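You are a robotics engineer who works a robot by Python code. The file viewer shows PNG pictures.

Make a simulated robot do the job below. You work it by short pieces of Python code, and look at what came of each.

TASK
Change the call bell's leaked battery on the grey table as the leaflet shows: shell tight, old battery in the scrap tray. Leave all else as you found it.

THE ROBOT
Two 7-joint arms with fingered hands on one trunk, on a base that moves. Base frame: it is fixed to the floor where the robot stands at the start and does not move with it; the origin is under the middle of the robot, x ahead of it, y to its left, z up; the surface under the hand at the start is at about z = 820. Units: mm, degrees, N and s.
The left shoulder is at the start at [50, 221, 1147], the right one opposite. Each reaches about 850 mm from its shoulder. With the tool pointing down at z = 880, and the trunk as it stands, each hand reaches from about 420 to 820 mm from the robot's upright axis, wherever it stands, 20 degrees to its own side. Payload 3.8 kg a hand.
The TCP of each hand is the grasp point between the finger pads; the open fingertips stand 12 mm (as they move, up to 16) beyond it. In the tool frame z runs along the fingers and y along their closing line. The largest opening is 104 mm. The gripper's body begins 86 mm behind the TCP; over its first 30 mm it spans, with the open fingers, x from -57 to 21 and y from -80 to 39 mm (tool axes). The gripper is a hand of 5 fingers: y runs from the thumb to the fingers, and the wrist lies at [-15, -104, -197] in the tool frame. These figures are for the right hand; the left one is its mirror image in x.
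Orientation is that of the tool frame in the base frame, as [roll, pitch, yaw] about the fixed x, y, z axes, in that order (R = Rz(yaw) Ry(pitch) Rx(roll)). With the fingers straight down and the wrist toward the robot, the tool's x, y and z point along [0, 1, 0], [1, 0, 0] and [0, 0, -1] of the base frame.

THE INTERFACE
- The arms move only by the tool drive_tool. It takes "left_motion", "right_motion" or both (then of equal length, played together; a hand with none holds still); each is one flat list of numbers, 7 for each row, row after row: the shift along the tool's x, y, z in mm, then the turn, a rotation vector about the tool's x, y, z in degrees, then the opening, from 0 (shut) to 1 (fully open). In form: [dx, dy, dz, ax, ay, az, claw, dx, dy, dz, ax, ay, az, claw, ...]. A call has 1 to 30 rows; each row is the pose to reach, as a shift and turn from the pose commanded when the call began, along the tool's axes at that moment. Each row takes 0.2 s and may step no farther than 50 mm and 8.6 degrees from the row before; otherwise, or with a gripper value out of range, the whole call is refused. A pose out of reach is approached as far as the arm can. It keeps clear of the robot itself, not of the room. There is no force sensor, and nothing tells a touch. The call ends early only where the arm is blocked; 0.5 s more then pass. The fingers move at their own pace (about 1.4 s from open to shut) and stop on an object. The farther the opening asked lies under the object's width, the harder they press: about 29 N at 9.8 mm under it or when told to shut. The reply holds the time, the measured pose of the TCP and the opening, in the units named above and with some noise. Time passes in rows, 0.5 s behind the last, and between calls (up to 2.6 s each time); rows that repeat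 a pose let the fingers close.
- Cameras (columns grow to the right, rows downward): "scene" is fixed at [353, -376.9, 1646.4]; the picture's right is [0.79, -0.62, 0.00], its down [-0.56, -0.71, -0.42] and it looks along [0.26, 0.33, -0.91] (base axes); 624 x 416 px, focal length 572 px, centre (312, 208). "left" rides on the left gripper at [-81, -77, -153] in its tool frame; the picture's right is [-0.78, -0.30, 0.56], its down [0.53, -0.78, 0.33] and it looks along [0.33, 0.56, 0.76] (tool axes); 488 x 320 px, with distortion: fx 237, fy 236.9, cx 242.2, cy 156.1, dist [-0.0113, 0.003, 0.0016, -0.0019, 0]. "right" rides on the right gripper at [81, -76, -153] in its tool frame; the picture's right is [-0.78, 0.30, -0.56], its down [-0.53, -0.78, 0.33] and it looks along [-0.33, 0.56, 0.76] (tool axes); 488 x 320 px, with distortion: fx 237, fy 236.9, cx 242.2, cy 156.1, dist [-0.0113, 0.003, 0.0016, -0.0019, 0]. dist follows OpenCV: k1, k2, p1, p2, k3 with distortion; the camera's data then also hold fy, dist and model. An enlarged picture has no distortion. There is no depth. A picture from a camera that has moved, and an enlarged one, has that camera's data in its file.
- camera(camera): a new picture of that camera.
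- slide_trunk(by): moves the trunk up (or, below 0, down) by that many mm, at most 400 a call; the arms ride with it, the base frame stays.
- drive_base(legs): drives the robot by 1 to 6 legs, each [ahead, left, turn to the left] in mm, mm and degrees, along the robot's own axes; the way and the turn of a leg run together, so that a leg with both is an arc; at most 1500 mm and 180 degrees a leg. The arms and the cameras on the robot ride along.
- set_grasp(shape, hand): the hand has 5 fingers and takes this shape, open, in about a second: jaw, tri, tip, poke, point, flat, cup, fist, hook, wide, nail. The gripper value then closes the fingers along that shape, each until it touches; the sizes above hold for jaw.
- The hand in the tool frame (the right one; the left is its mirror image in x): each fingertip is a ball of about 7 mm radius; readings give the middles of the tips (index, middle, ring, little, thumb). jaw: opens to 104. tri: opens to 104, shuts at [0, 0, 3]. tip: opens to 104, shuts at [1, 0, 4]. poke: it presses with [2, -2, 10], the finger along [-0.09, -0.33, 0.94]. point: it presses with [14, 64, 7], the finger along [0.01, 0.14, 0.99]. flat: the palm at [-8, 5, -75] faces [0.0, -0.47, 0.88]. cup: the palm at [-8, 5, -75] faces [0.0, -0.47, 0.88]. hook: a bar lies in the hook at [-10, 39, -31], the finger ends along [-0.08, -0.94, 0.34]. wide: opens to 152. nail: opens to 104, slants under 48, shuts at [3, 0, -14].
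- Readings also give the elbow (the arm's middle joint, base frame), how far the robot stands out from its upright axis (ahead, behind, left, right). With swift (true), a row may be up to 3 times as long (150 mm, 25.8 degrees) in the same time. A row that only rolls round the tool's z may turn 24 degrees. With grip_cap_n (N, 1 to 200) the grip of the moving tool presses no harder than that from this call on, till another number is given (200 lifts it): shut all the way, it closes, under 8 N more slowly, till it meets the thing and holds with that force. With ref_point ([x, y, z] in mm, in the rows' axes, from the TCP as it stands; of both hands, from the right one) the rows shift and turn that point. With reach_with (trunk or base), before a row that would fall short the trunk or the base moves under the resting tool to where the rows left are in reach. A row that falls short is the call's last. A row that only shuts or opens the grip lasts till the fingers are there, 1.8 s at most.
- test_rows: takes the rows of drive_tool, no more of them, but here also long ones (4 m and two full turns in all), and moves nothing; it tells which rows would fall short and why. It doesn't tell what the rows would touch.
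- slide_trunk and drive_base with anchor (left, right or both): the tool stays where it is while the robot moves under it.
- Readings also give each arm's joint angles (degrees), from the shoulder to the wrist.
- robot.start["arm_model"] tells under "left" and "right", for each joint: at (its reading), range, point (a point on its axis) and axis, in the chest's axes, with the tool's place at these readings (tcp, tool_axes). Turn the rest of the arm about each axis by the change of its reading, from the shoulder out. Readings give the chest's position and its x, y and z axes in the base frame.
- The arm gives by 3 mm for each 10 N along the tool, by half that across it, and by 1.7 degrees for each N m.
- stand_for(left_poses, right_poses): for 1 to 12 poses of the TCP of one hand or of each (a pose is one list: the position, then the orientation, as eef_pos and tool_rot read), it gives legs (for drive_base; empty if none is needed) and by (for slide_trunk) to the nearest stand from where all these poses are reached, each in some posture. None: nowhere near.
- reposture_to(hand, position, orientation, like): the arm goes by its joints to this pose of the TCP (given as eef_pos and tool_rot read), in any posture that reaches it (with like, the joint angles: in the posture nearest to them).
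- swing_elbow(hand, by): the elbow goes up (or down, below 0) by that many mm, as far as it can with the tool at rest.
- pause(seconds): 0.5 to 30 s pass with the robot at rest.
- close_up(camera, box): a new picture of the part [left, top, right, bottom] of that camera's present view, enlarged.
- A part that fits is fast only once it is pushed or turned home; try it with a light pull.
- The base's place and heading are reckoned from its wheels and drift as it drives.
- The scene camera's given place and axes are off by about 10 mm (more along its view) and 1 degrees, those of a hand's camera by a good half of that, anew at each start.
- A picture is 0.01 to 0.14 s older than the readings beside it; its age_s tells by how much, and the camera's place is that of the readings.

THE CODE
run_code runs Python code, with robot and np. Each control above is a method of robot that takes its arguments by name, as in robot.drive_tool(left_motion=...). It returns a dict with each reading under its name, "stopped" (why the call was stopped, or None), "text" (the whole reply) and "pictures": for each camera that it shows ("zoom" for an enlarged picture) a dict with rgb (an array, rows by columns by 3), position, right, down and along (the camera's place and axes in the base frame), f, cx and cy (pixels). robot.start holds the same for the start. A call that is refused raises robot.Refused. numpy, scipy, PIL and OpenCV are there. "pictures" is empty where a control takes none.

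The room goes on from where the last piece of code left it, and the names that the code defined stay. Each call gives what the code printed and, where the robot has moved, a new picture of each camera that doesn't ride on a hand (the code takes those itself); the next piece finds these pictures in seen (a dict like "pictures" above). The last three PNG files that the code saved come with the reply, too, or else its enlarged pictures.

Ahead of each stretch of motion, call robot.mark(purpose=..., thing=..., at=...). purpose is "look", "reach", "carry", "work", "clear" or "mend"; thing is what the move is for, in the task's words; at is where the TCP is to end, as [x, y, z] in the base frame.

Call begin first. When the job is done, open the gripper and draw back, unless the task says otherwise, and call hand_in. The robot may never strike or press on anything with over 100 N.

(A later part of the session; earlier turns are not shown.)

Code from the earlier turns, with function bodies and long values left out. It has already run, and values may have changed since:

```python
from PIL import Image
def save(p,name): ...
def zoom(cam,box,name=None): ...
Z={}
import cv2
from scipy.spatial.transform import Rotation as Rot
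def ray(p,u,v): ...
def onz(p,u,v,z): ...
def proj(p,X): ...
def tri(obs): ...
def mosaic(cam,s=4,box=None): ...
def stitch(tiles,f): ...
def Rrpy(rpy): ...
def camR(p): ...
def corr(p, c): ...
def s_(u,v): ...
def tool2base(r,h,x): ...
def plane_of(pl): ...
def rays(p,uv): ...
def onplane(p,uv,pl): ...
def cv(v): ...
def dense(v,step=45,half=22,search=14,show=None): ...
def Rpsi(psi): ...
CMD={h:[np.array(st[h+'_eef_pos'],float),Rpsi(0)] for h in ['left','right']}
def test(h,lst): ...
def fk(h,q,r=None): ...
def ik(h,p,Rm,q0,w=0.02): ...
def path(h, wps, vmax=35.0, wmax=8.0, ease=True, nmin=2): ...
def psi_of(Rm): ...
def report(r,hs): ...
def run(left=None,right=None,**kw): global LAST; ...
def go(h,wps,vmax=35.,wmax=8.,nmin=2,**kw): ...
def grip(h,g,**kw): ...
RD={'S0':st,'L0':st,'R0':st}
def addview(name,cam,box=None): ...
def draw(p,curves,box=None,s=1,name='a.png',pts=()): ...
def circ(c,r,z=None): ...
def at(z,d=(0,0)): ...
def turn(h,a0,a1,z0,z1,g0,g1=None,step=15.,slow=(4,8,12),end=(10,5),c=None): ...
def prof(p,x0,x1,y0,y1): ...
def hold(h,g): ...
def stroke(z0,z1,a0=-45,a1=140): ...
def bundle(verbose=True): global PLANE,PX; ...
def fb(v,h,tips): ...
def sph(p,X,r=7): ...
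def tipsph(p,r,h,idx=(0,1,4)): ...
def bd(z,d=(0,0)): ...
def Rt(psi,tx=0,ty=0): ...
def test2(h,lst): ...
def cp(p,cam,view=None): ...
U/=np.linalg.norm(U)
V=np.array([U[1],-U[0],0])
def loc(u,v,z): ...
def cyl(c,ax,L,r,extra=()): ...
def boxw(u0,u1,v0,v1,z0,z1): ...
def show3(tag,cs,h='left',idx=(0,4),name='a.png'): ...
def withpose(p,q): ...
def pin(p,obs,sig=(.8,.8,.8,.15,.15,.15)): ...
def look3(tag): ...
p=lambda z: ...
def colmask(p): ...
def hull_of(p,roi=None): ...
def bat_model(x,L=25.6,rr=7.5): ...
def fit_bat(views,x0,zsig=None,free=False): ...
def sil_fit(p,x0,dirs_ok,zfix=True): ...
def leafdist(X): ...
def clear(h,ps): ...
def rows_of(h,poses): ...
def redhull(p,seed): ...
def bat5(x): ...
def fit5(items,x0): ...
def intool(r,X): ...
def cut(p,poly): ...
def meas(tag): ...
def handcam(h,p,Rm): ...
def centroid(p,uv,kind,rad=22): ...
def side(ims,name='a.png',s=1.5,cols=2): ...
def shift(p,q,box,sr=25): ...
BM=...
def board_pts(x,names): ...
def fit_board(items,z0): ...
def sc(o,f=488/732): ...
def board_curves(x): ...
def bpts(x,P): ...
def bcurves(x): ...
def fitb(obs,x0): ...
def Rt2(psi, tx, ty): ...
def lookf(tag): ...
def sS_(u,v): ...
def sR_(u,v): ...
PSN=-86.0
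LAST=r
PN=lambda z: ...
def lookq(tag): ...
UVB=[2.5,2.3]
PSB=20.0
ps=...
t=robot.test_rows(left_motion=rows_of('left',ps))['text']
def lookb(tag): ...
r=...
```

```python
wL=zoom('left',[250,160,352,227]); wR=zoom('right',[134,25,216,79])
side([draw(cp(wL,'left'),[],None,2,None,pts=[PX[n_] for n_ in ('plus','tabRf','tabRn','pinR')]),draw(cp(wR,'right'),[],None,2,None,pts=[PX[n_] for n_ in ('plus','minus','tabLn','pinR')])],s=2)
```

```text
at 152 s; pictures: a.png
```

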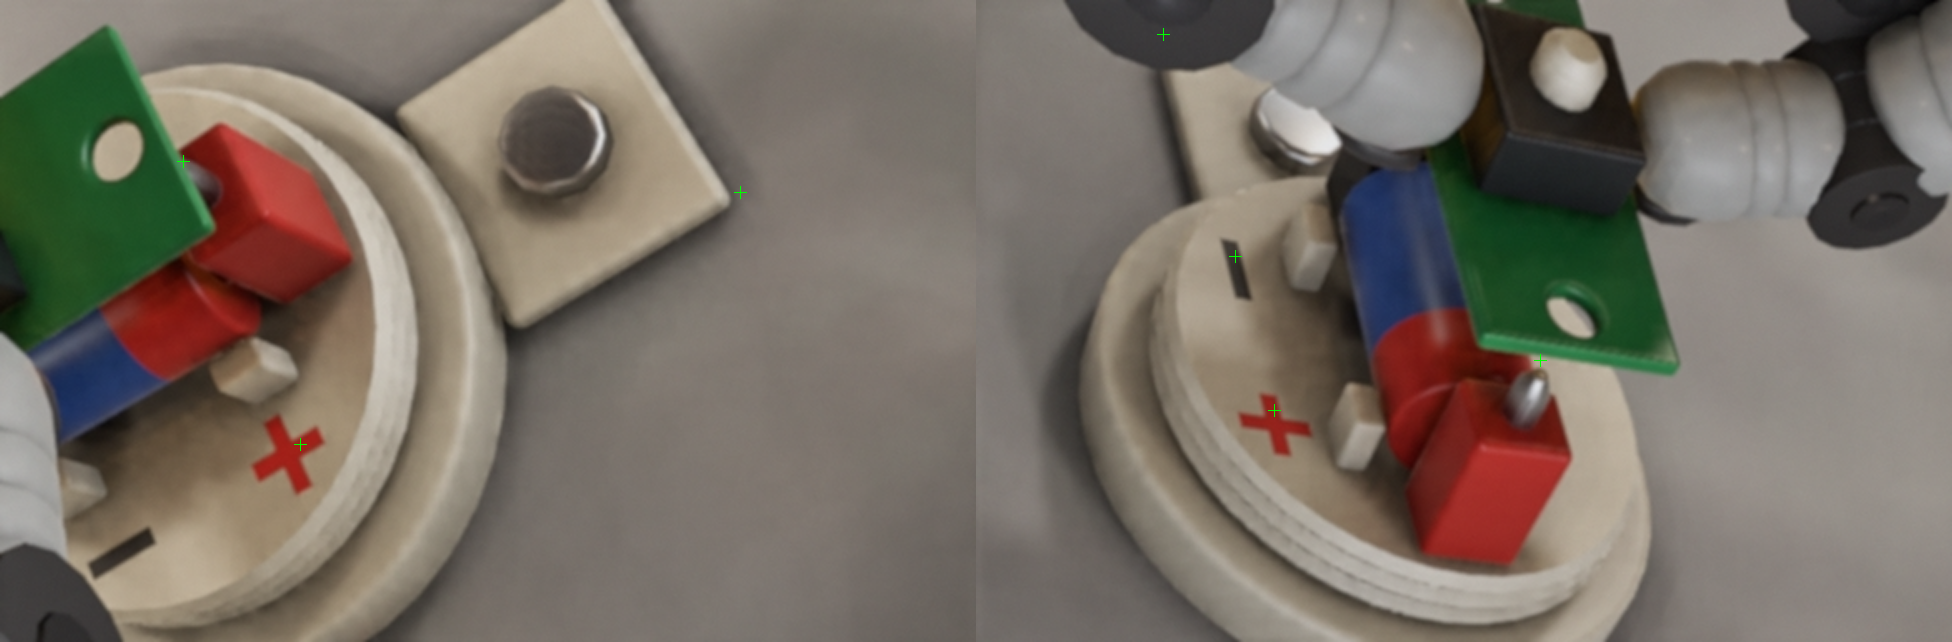

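```python
BM['st']=(0,0,12.0)
pwL=pin(cp(wL,'left'),[('plus',288/2,454/2),('minus',122/2,553/2),('tabRn',728/2,203/2)])
pwR=pin(cp(wR,'right'),[('plus',(1275-976)/2,425/2),('minus',(1236-976)/2,269/2),('pinR',(1538-976)/2,372/2)])
h2=lambda o:{a:(b[0]/2,b[1]/2) for a,b in o.items()}
hS=lambda o:{a:(b[0]*624/976,(b[1]-642)*416/642) for a,b in o.items()}
its=[(withpose(Z['k1L'],pwL),h2({'Rf':(584,215),'Rn':(690,416),'Lf':(171,500),'hR':(590,341),'hL':(238,570),'st':(328,428)})),
(withpose(Z['k1R'],pwR),h2({'Lf':(592,202),'Ln':(396,155),'Rn':(506,571),'Rf':(702,597),'hL':(507,214),'hR':(599,545),'st':(600,281)})),
(cp(Z['k1S'],'scene'),hS({'Rf':(663,1018),'Rn':(584,1146),'hR':(593,1068)}))]
xb_=fit_board(its,868)
side([draw(p,board_curves(xb_),None,2,None) for p,o in its],s=1.3,cols=3)
```

```text
pin [ 0.69 -0.63 -0.09  0.08  0.09 -0.01] base shift [ 0.52 -0.77 -0.12] res [ 0.3   0.34 -0.23 -0.44  0.11 -0.09]
pin [ 0.23 -0.42 -0.32  0.1  -0.02  0.06] base shift [-0.07  0.25  0.51] res [-0.63 -0.78 -0.19  0.12  0.86  0.52]
u,v,z [  0.35  -0.31 868.29] rot about U,V,z [-1.    2.1   1.07] res [ 0.2 -1.5 -2.   0.6 -0.9 -1.9  1.5 -1.3  0.4  1.6 -0.2 -2.2 -0.1 -0.3 -1.2 -0.1 -0.4 -1.5  0.9  0.  -1.2 -0.2 -1.1  0.6 -1.7  2.3 -0.1 -1.1 -2.
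  1.4  0.5 -0.6]
holes u [ 18.44 -17.73] v [-0.65  0.04] z [868.95 867.63]
at 152 s; pictures: a.png
```

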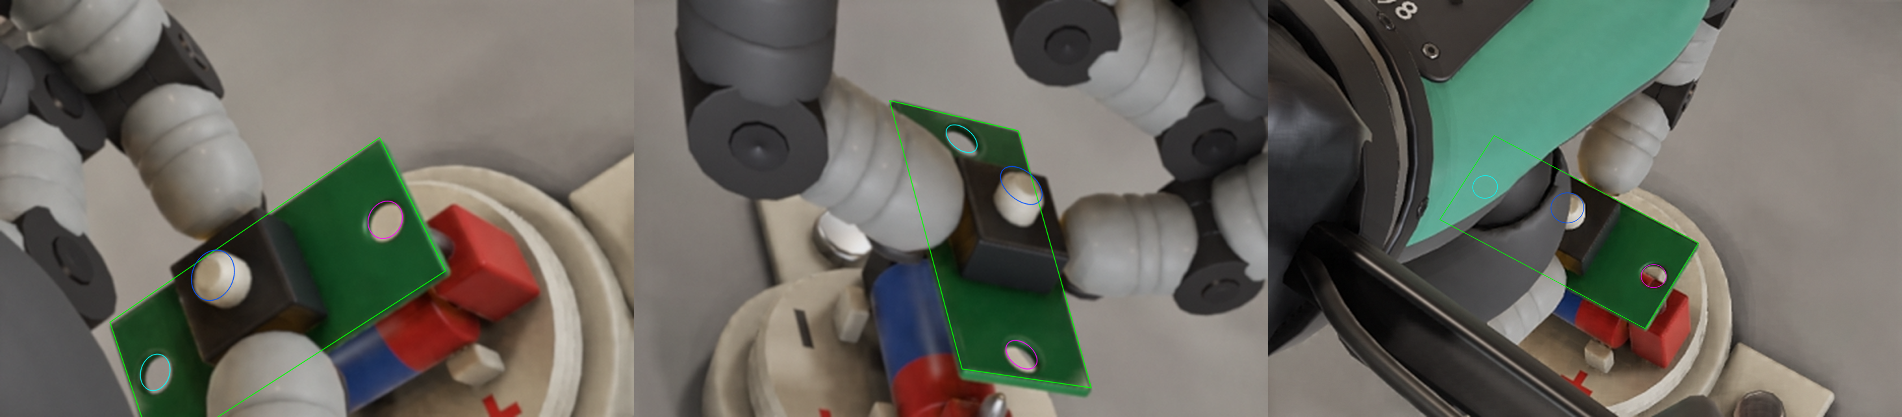

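```python
def corrected(h,x,target,gain=(1,1,1)):
    Rc=Rot.from_rotvec(np.radians(x[3]*gain[0]*U+x[4]*gain[1]*V+x[5]*gain[2]*np.array([0,0,1.]))).as_matrix().T
    c_=loc(*x[:3]); return loc(*target)+Rc@(CMD[h][0]-c_), Rc@CMD[h][1]
pk,Rk=corrected('left',xb_,(0,0,861.3),(0.8,0.9,0.8)); print(pk)
r=run(left=[(pk+[0,0,dz],Rk,0.) for dz in (4.5,2,0.5,0)]); lookb('k2')
```

```text
[529.38 -85.66 852.91]
left t 153.1 pos [528.  -86.5 853.6] err [-1.38 -0.84  0.69] psi 19.1 rerr [-0.13  0.11 -0.06] w 14.0 stopped None
at 153 s; pictures: scene, a.png
```

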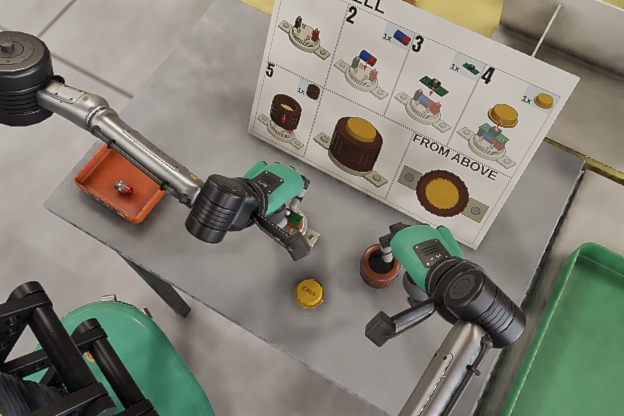

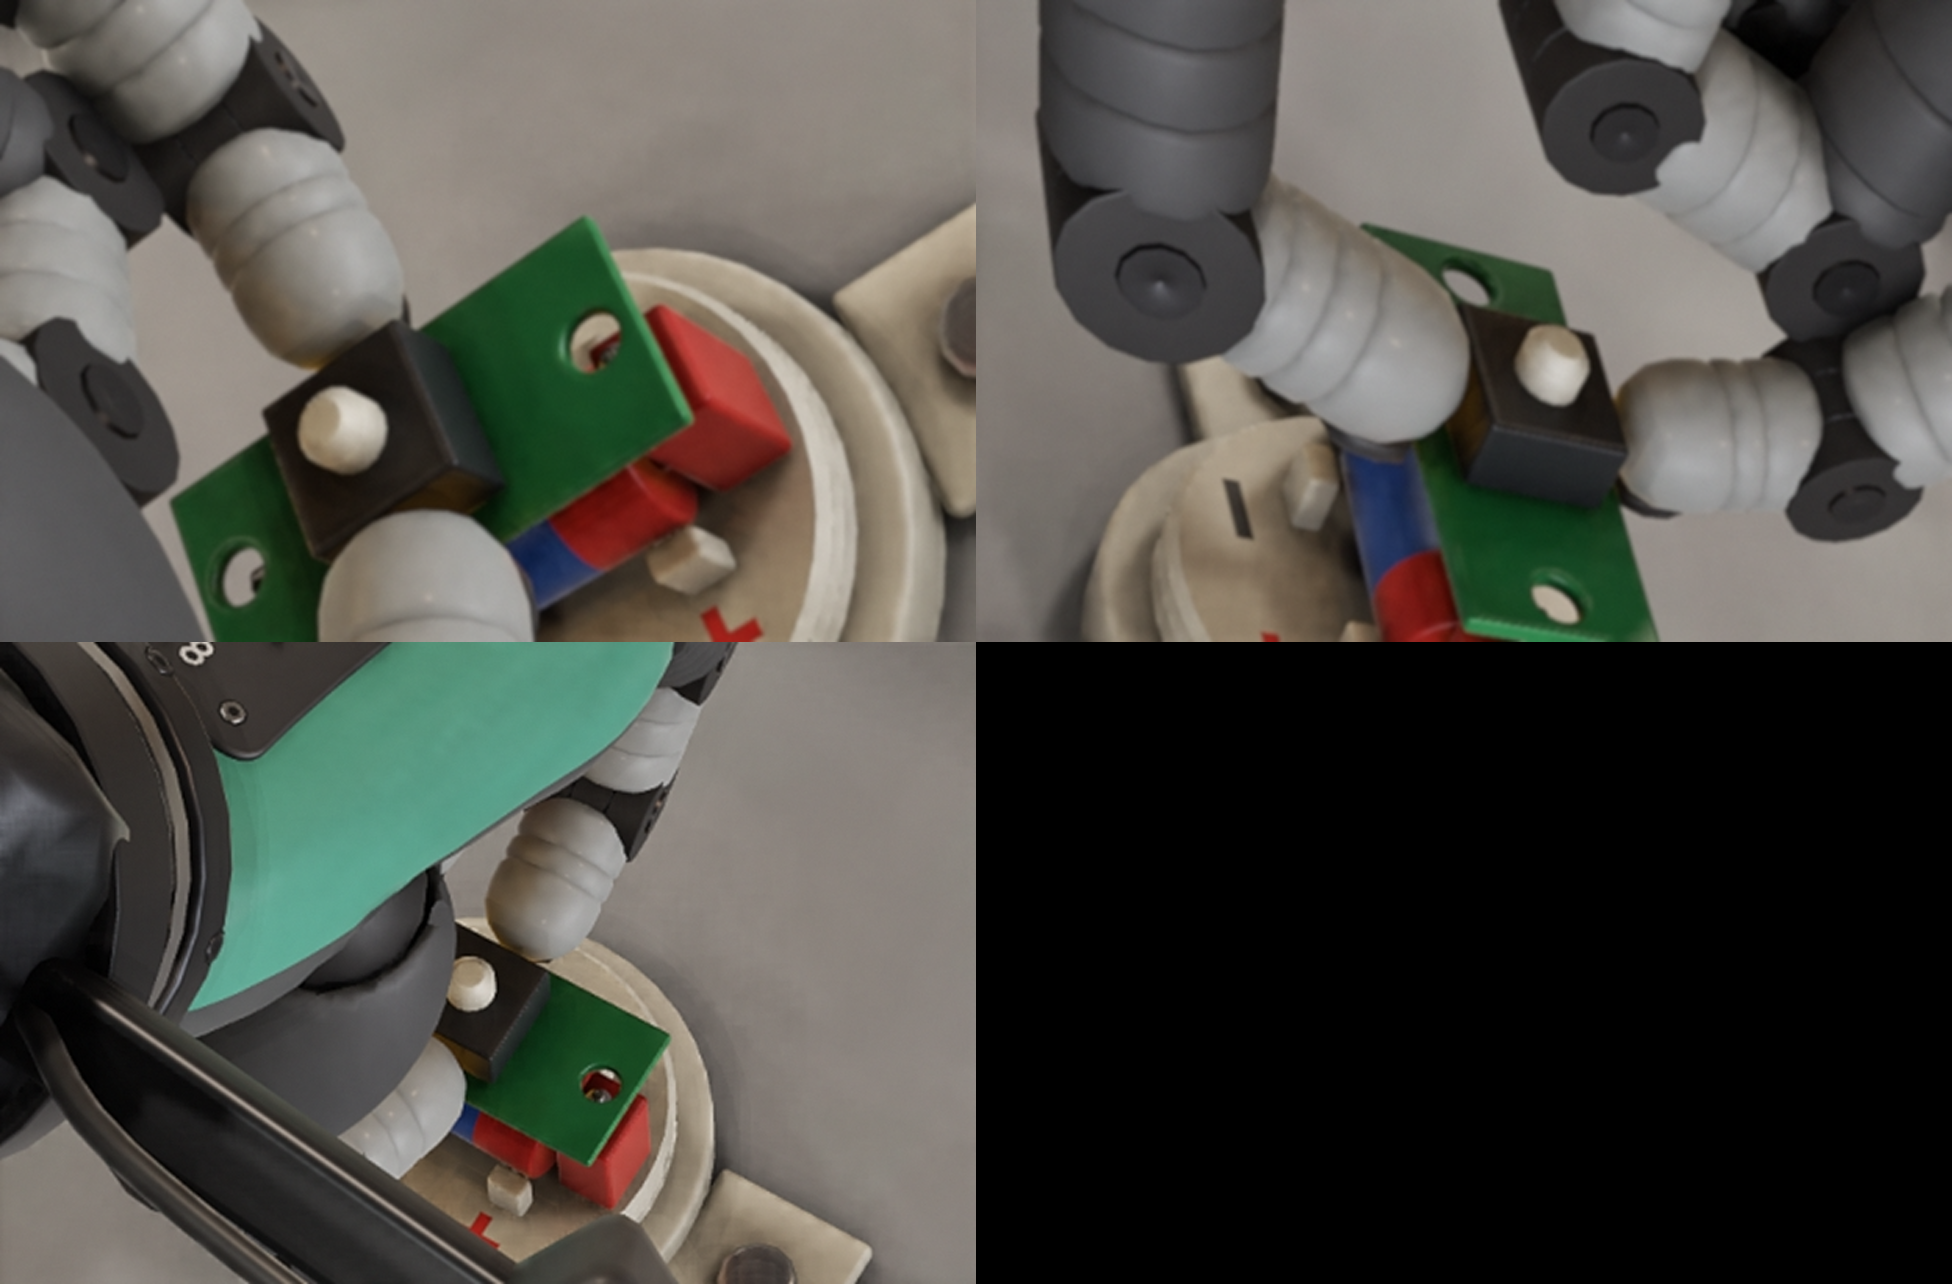

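```python
p2L=pin(cp(Z['k2L'],'left'),[('pinR',607/2,356/2),('pinL',257/2,576/2),('plus',731/2,637/2)])
p2R=pin(withpose(Z['k2R'],pwR),[('minus',(1238-976)/2,509/2)],sig=(.3,.3,.3,.05,.05,.05))
its=[(p2L,h2({'Rf':(584,215),'Rn':(690,416),'Lf':(171,500),'hR':(590,341),'hL':(238,570),'st':(328,428)})),
(p2R,h2({'Lf':(575,271),'Ln':(386,223),'Rn':(494,620),'hL':(493,280),'hR':(584,595),'st':(583,342)})),
(cp(Z['k2S'],'scene'),hS({'Rf':(670,1034),'Rn':(592,1162),'hR':(601,1084),'st':(471,980)}))]
xb_=fit_board(its,862)
print(proj(p2L,[PX['pinR']+[0,0,xb_[2]-859],PX['pinL']+[0,0,xb_[2]-859]])*2, proj(its[2][0],[PX['pinR'],PX['pinR']+[0,0,xb_[2]-859]])*976/624+[0,642])
```

```text
pin [ 0.49  0.92 -0.21 -0.21  0.    0.01] base shift [-0.94 -0.29 -0.4 ] res [ 1.23 -3.08  1.55  1.86 -2.74  1.66]
pin [-0.03 -0.09 -0.05  0.02 -0.01  0.  ] base shift [-0.07  0.06  0.06] res [-0.06 -0.21]
u,v,z [  0.1    0.56 861.34] rot about U,V,z [-0.2   0.47  0.62] res [-0.2 -2.5 -2.1 -1.1 -0.7 -2.8  1.3 -2.6  0.9  0.5  0.5 -3.3 -0.3 -1.2 -2.6 -0.1 -1.8 -0.8 -1.8 -0.2 -2.   1.6 -1.6  1.9 -0.4 -0.2 -3.3  0.9 -0.4
 -0.3 -2.2 -1.4]
holes u [ 18.2 -18. ] v [0.36 0.75] z [861.49 861.19]
[[595.61 342.01]
 [243.64 574.61]] [[ 598.43 1101.38]
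 [ 597.82 1093.99]]
at 153 s; pictures: none, as the robot has not moved
```

```python
wL=zoom('left',[250,160,352,227]); 
def big(p,X,half=32,s=9):
    u,v=proj(p,X)[0].astype(int); return draw(p,[np.array([X-[0,0,7],X+[0,0,2.3]]),circ(X+[0,0,2.3],2.5)],[u-half,v-half,u+half,v+half],s,None,pts=[X])
pS=cp(Z['k2S'],'scene')
ims=[big(pS,PX['pinR'],26,576/52),big(p2L,PX['pinR']),big(p2L,PX['pinL'],30,576/60)]
Image.fromarray(np.hstack([cv2.resize(i,(576,576)) for i in ims])).save('b.png')
draw(cp(wL,'left'),[],None,2,'a.png',pts=[PX[n_] for n_ in ('plus','minus','tabRn','pinR')]);
```

```text
at 153 s; pictures: b.png, a.png
```

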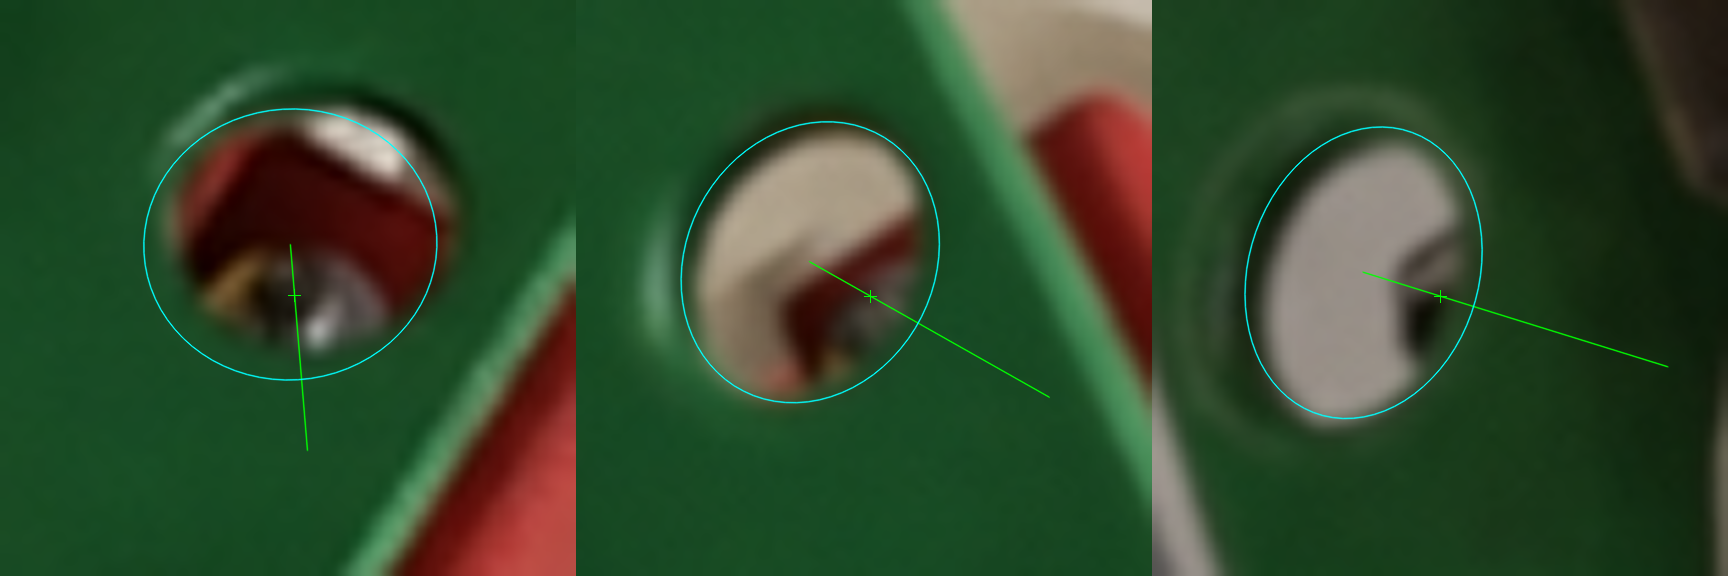

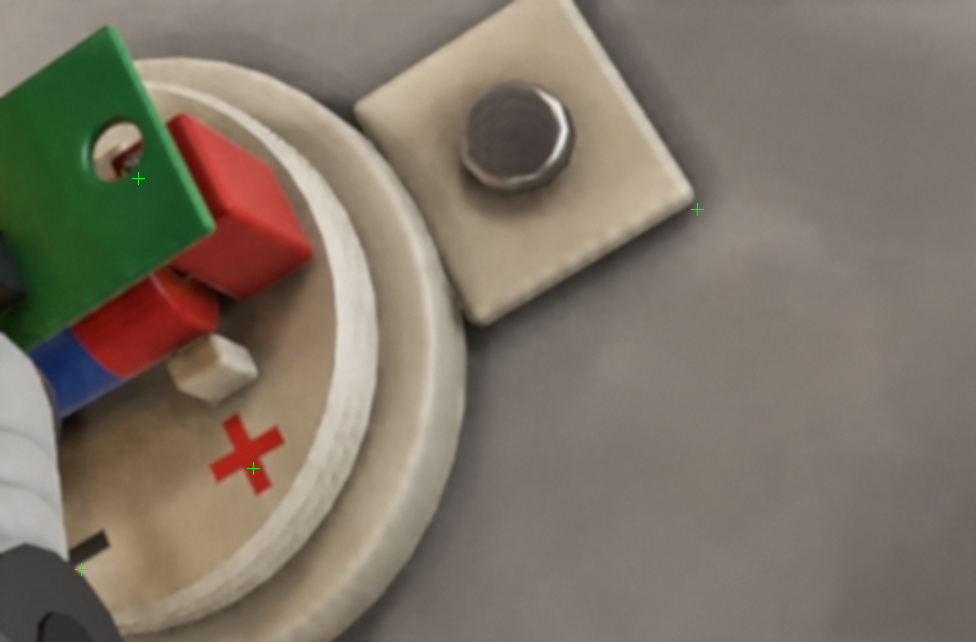

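```python
pk=pk-0.45*V
robot.mark(purpose='work',thing='board of the call bell',at=[float(pk[0]),float(pk[1]),845.5])
r=run(left=[(pk+[0,0,dz],Rk,0.) for dz in (-0.3,-1.5,-3,-4.5)]); lookb('k3')
```

```text
left t 154.3 pos [528.1 -86.4 848.6] err [-0.86 -0.58  0.19] psi 19.1 rerr [-0.13  0.11 -0.06] w 14.0 stopped None
at 154 s; pictures: scene, a.png
```

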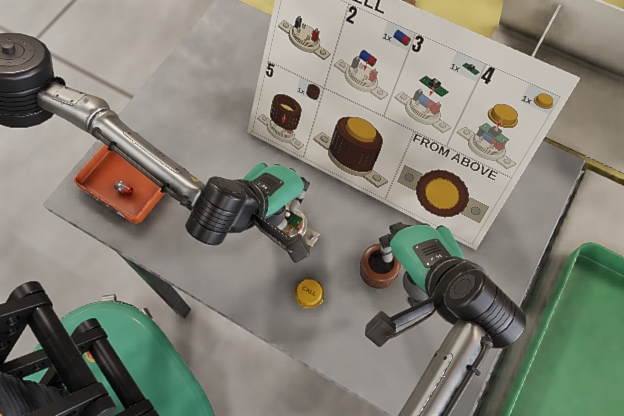

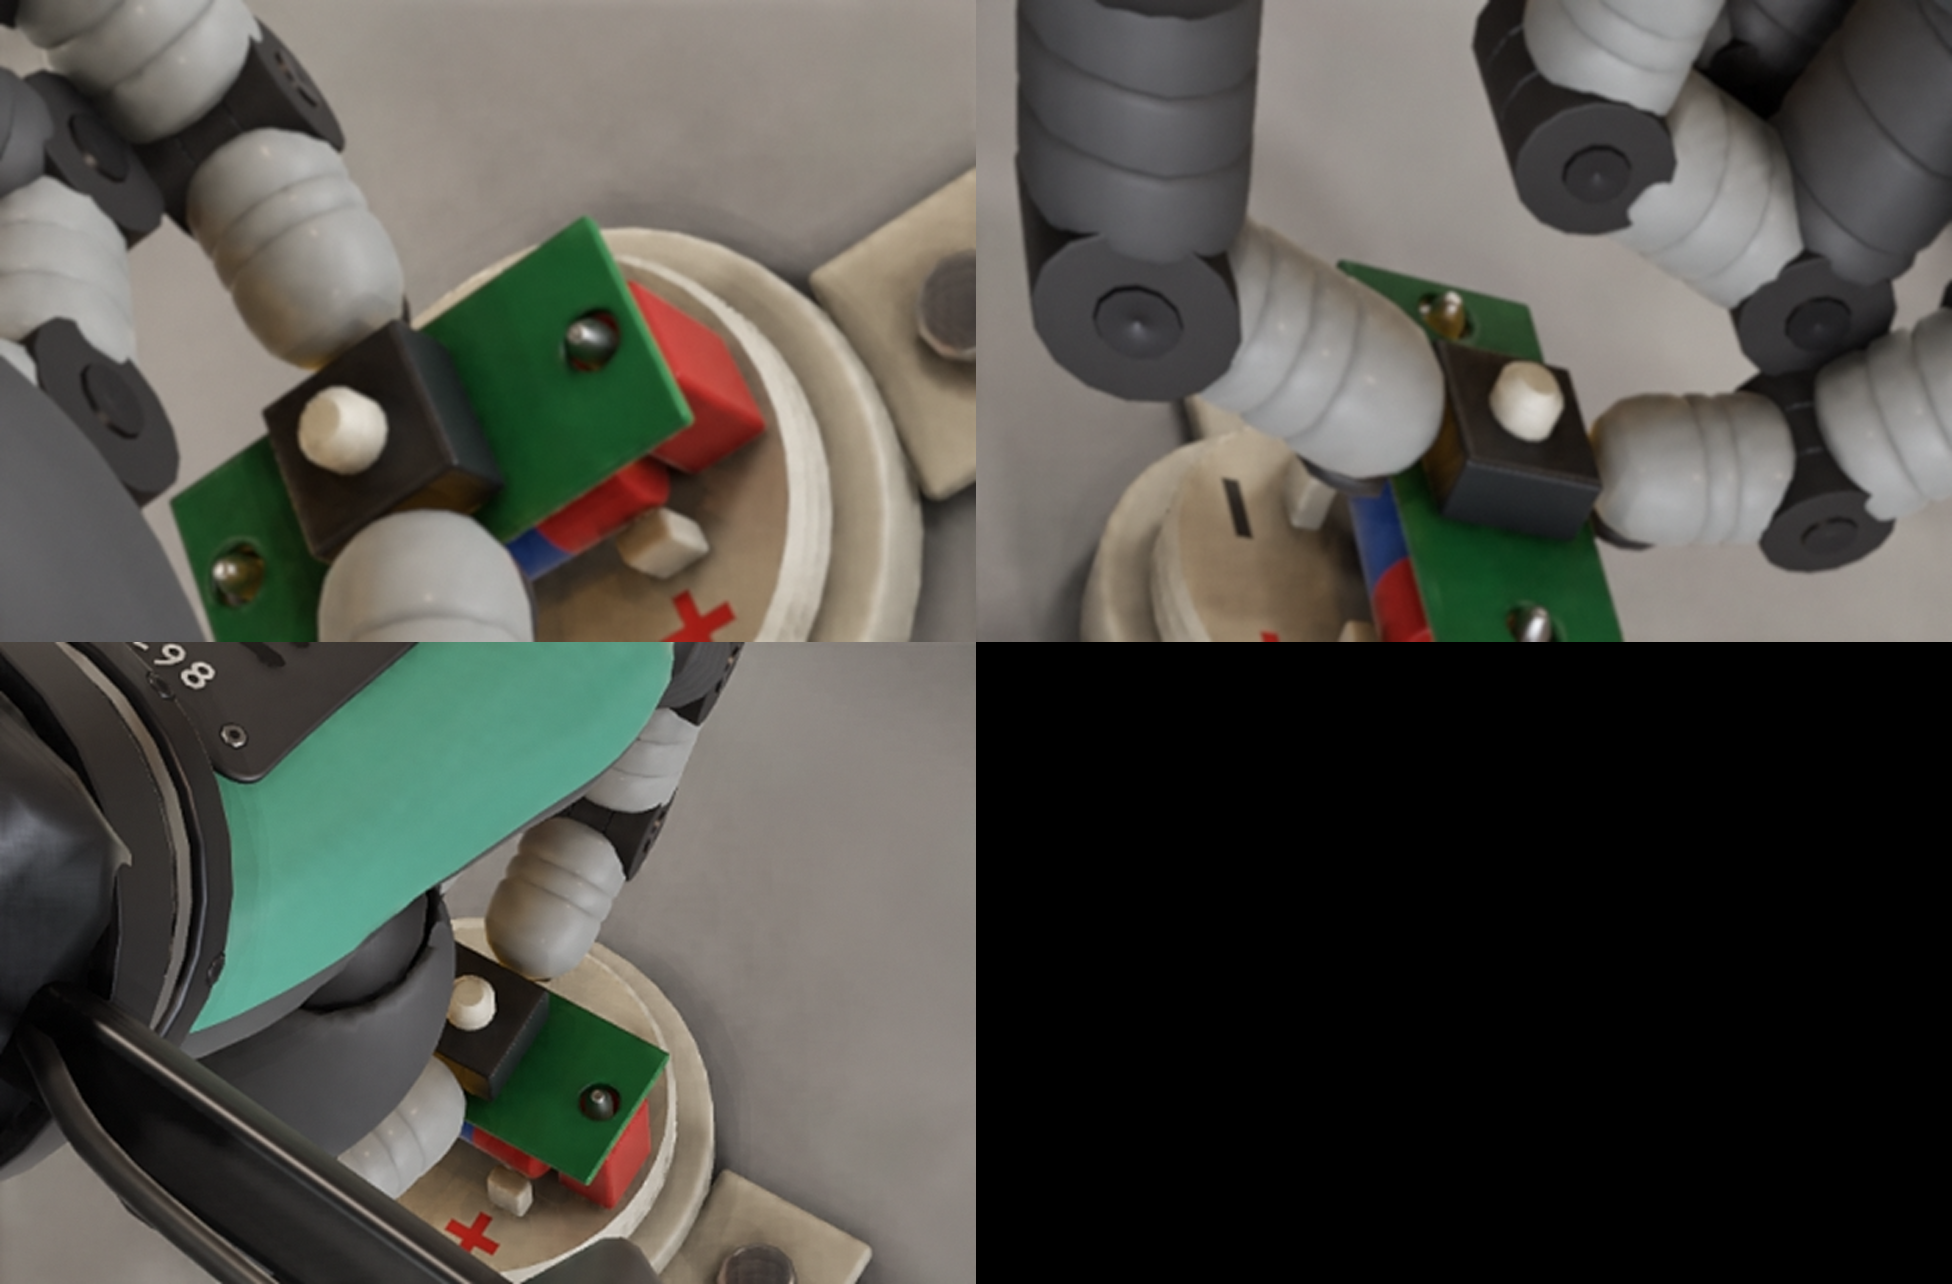

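```python
r=run(left=[(pk+[0,0,dz],Rk,0.) for dz in (-5.8,-7,-8,-9)]); print(r['left_fingertips']); lookb('k4')
Z['k4S2']=zoom('scene',[240,185,344,254])
i1=cv2.resize(np.array(Z['k4S2']['rgb'])[170:300,280:410],None,fx=5,fy=5,interpolation=cv2.INTER_CUBIC); i2=cv2.resize(np.array(Z['board']['rgb'])[170:300,280:410],None,fx=5,fy=5,interpolation=cv2.INTER_CUBIC)
Image.fromarray(np.hstack([i1,i2])).save('b.png')
```

```text
left t 155.3 pos [528.8 -86.5 845.2] err [-0.16 -0.68  1.29] psi 19.1 rerr [-0.19 -0.02 -0.06] w 14.6 stopped None
[[-3.3, 14.0, -14.0], [8.7, -3.1, -57.2], [24.3, -5.2, -64.6], [35.9, -6.3, -68.8], [-3.7, -15.9, -14.8]]
at 155 s; pictures: scene, a.png, b.png
```

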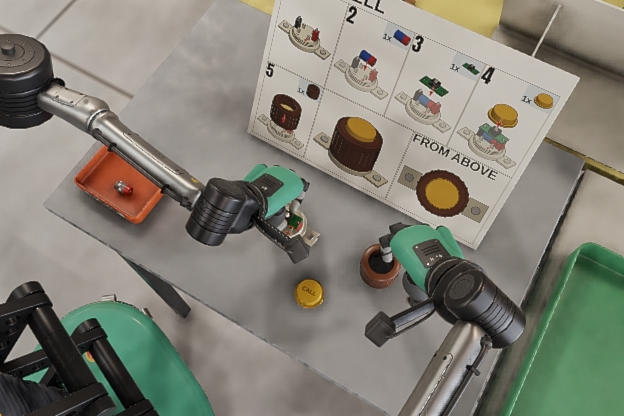

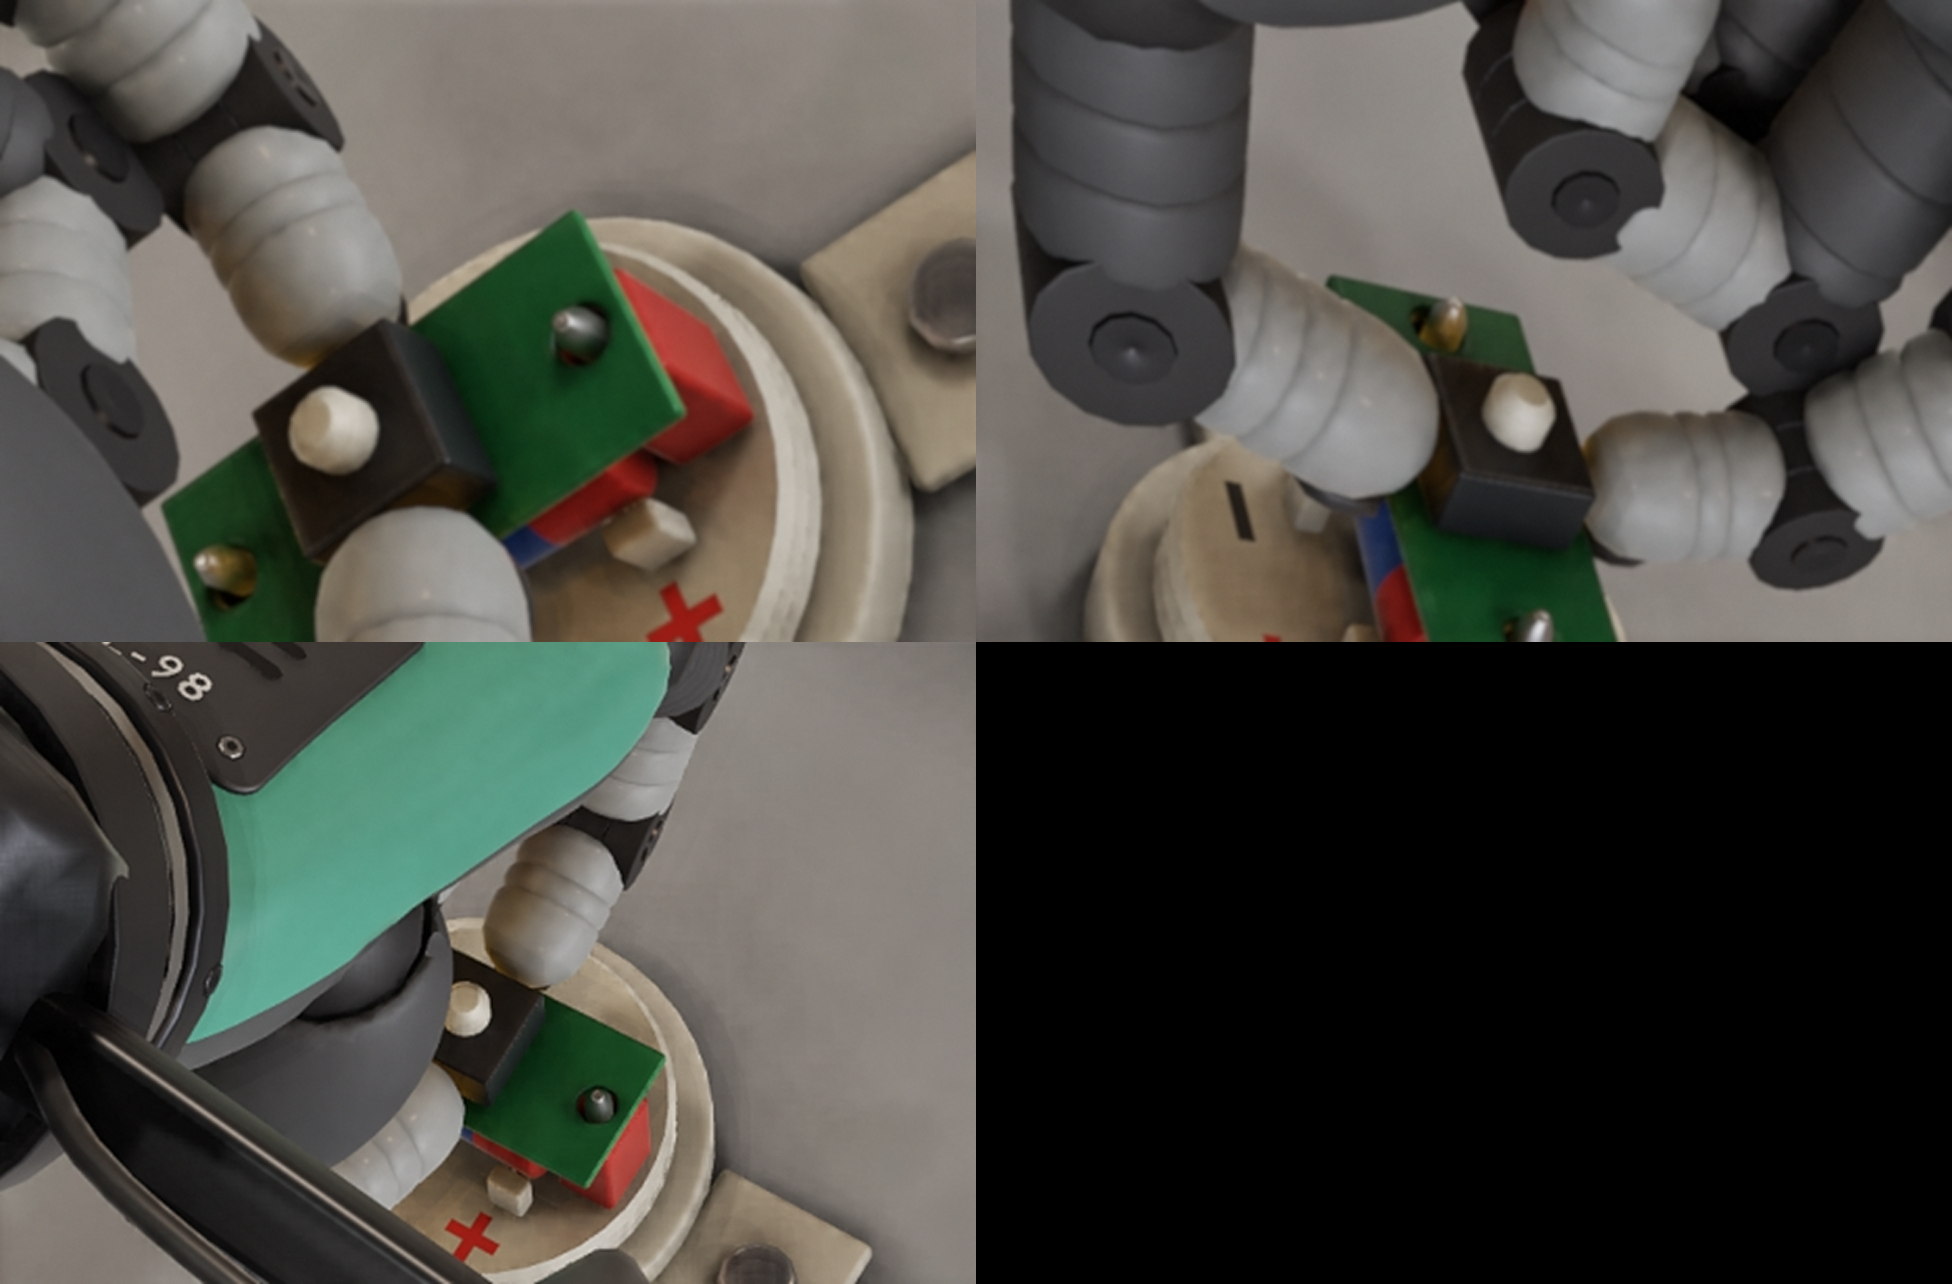

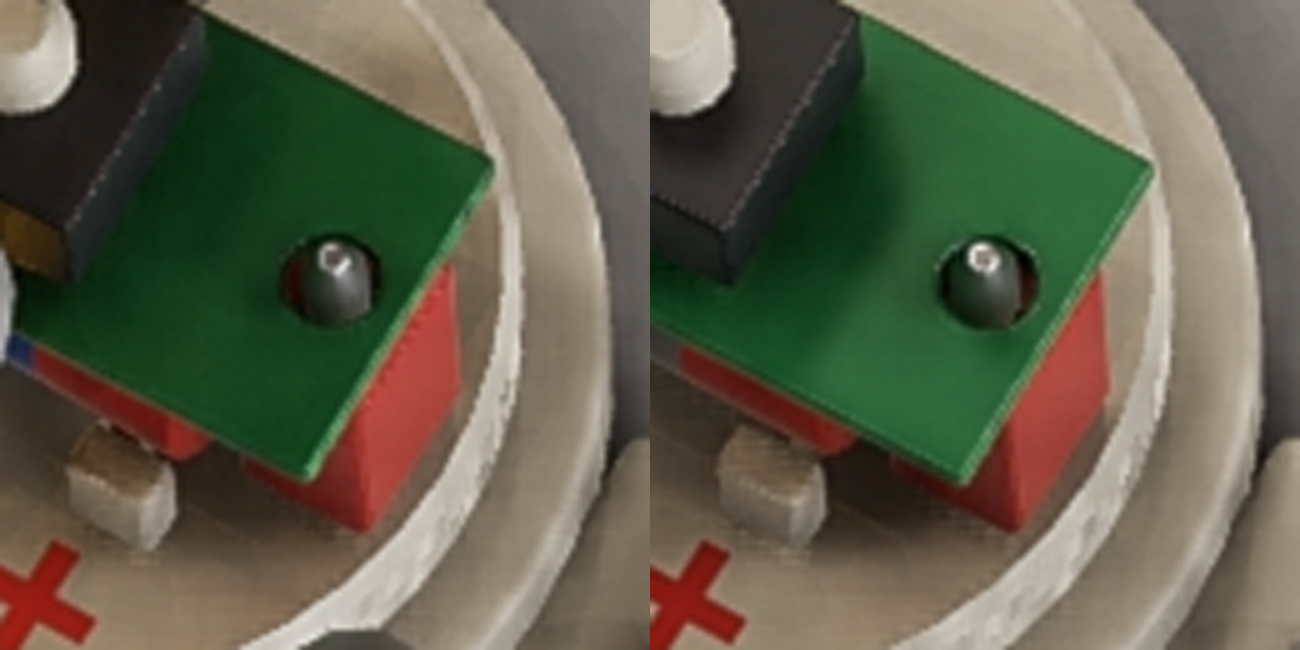

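```python
r=run(left=[(pk+[0,0,dz],Rk,0.) for dz in (-10.3,-11.3,-11.3)]); lookb('k5')
r=run(left=[(pk+[0,0,dz],Rk,0.) for dz in (-9,-7,-5.5)]); print(r['left_fingertips']); lookb('k6')
for t in ('k3','k5','k6'):
    print(t,'switch',shift(Z['k4R'],Z[t+'R'],[235,185,305,265],14),'minus',shift(Z['k4R'],Z[t+'R'],[115,232,148,278],14),'S corner',shift(Z['k4S'],Z[t+'S'],[400,250,432,285],10))
side([Z['k5L'],Z['k5R'],Z['k6L'],Z['k6R']])
```

```text
left t 156.0 pos [528.8 -86.7 844.9] err [-0.16 -0.88  3.29] psi 19.1 rerr [-0.22 -0.24 -0.05] w 15.2 stopped None
left t 156.9 pos [527.4 -85.2 847.4] err [-1.56  0.62 -0.01] psi 19.0 rerr [-0.16  0.2  -0.17] w 14.4 stopped None
[[-3.3, 14.0, -14.0], [8.7, -3.1, -57.2], [24.3, -5.2, -64.6], [35.9, -6.3, -68.8], [-3.7, -15.9, -14.8]]
k3 switch (array([ 3.91, -5.5 ], dtype=float32), 1.0) minus (array([-1.11, -0.92], dtype=float32), 0.96) S corner (array([ 1.35, -1.33], dtype=float32), 0.95)
k5 switch (array([1.44, 2.31], dtype=float32), 0.99) minus (array([1.26, 1.5 ], dtype=float32), 0.99) S corner (array([0.53, 0.11], dtype=float32), 0.99)
k6 switch (array([-1.11, -7.97], dtype=float32), 0.99) minus (array([-1.63, -2.18], dtype=float32), 0.98) S corner (array([-1.12, -3.13], dtype=float32), 0.99)
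at 157 s; pictures: scene, a.png
```

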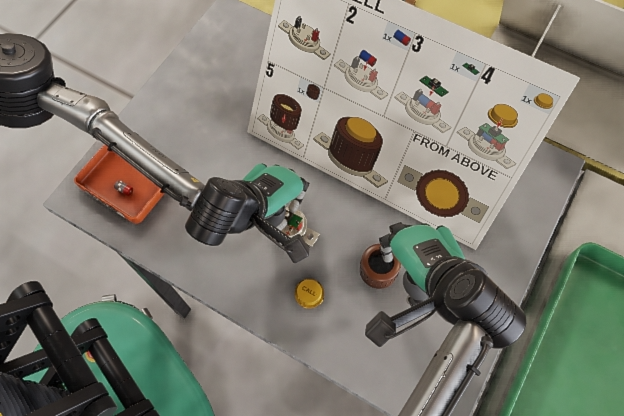

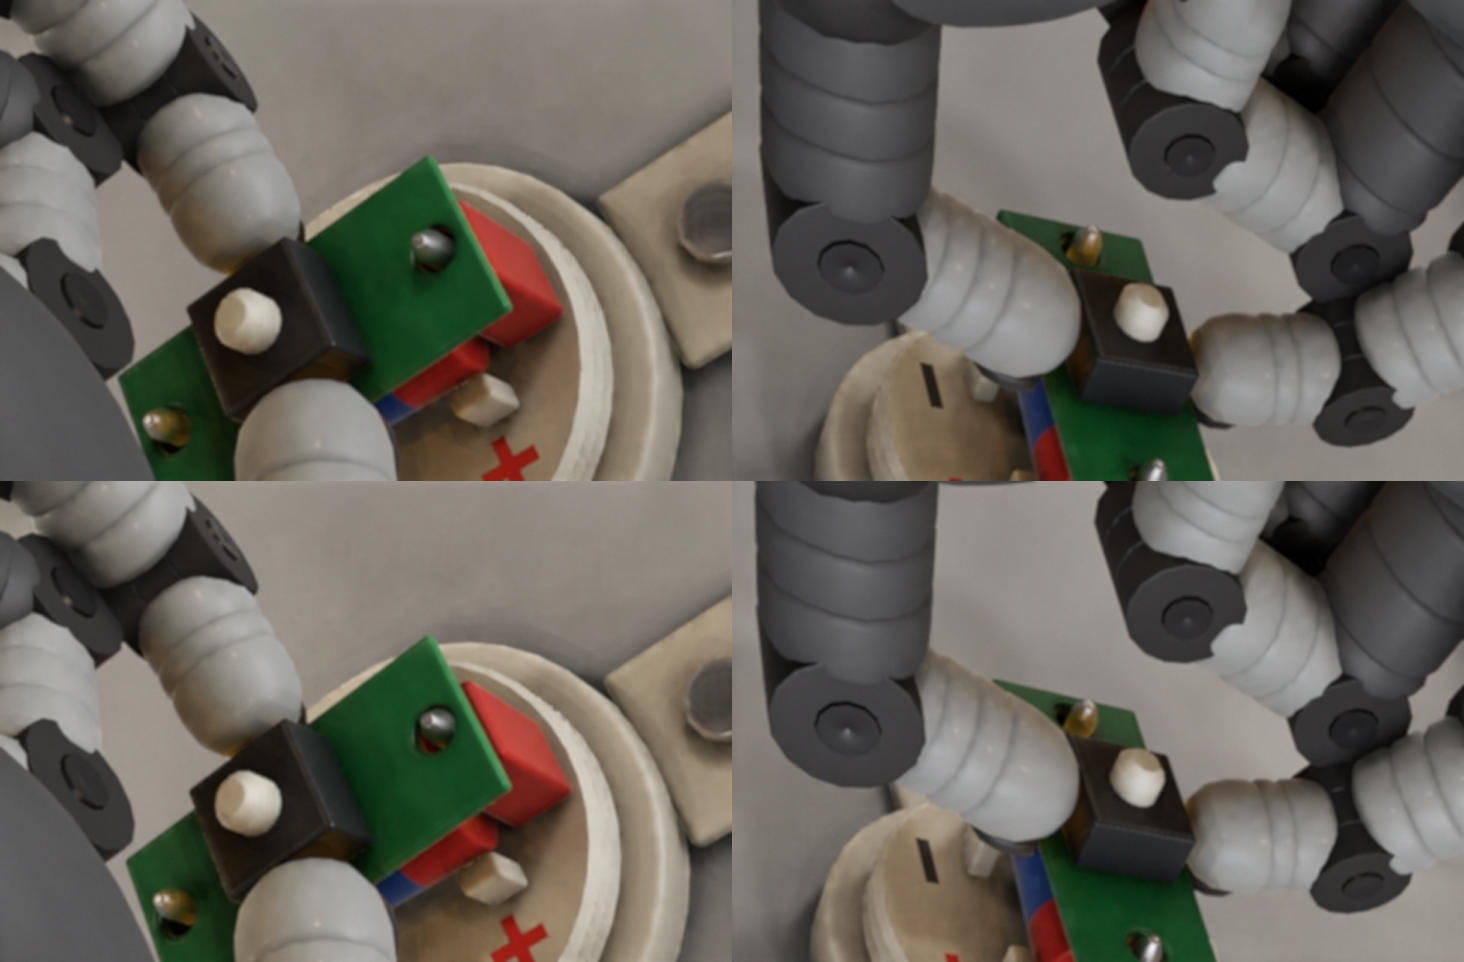

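```python
side([Z['k5L'],Z['k5R'],Z['k5S']],s=2)
```

```text
at 157 s; pictures: a.png
```

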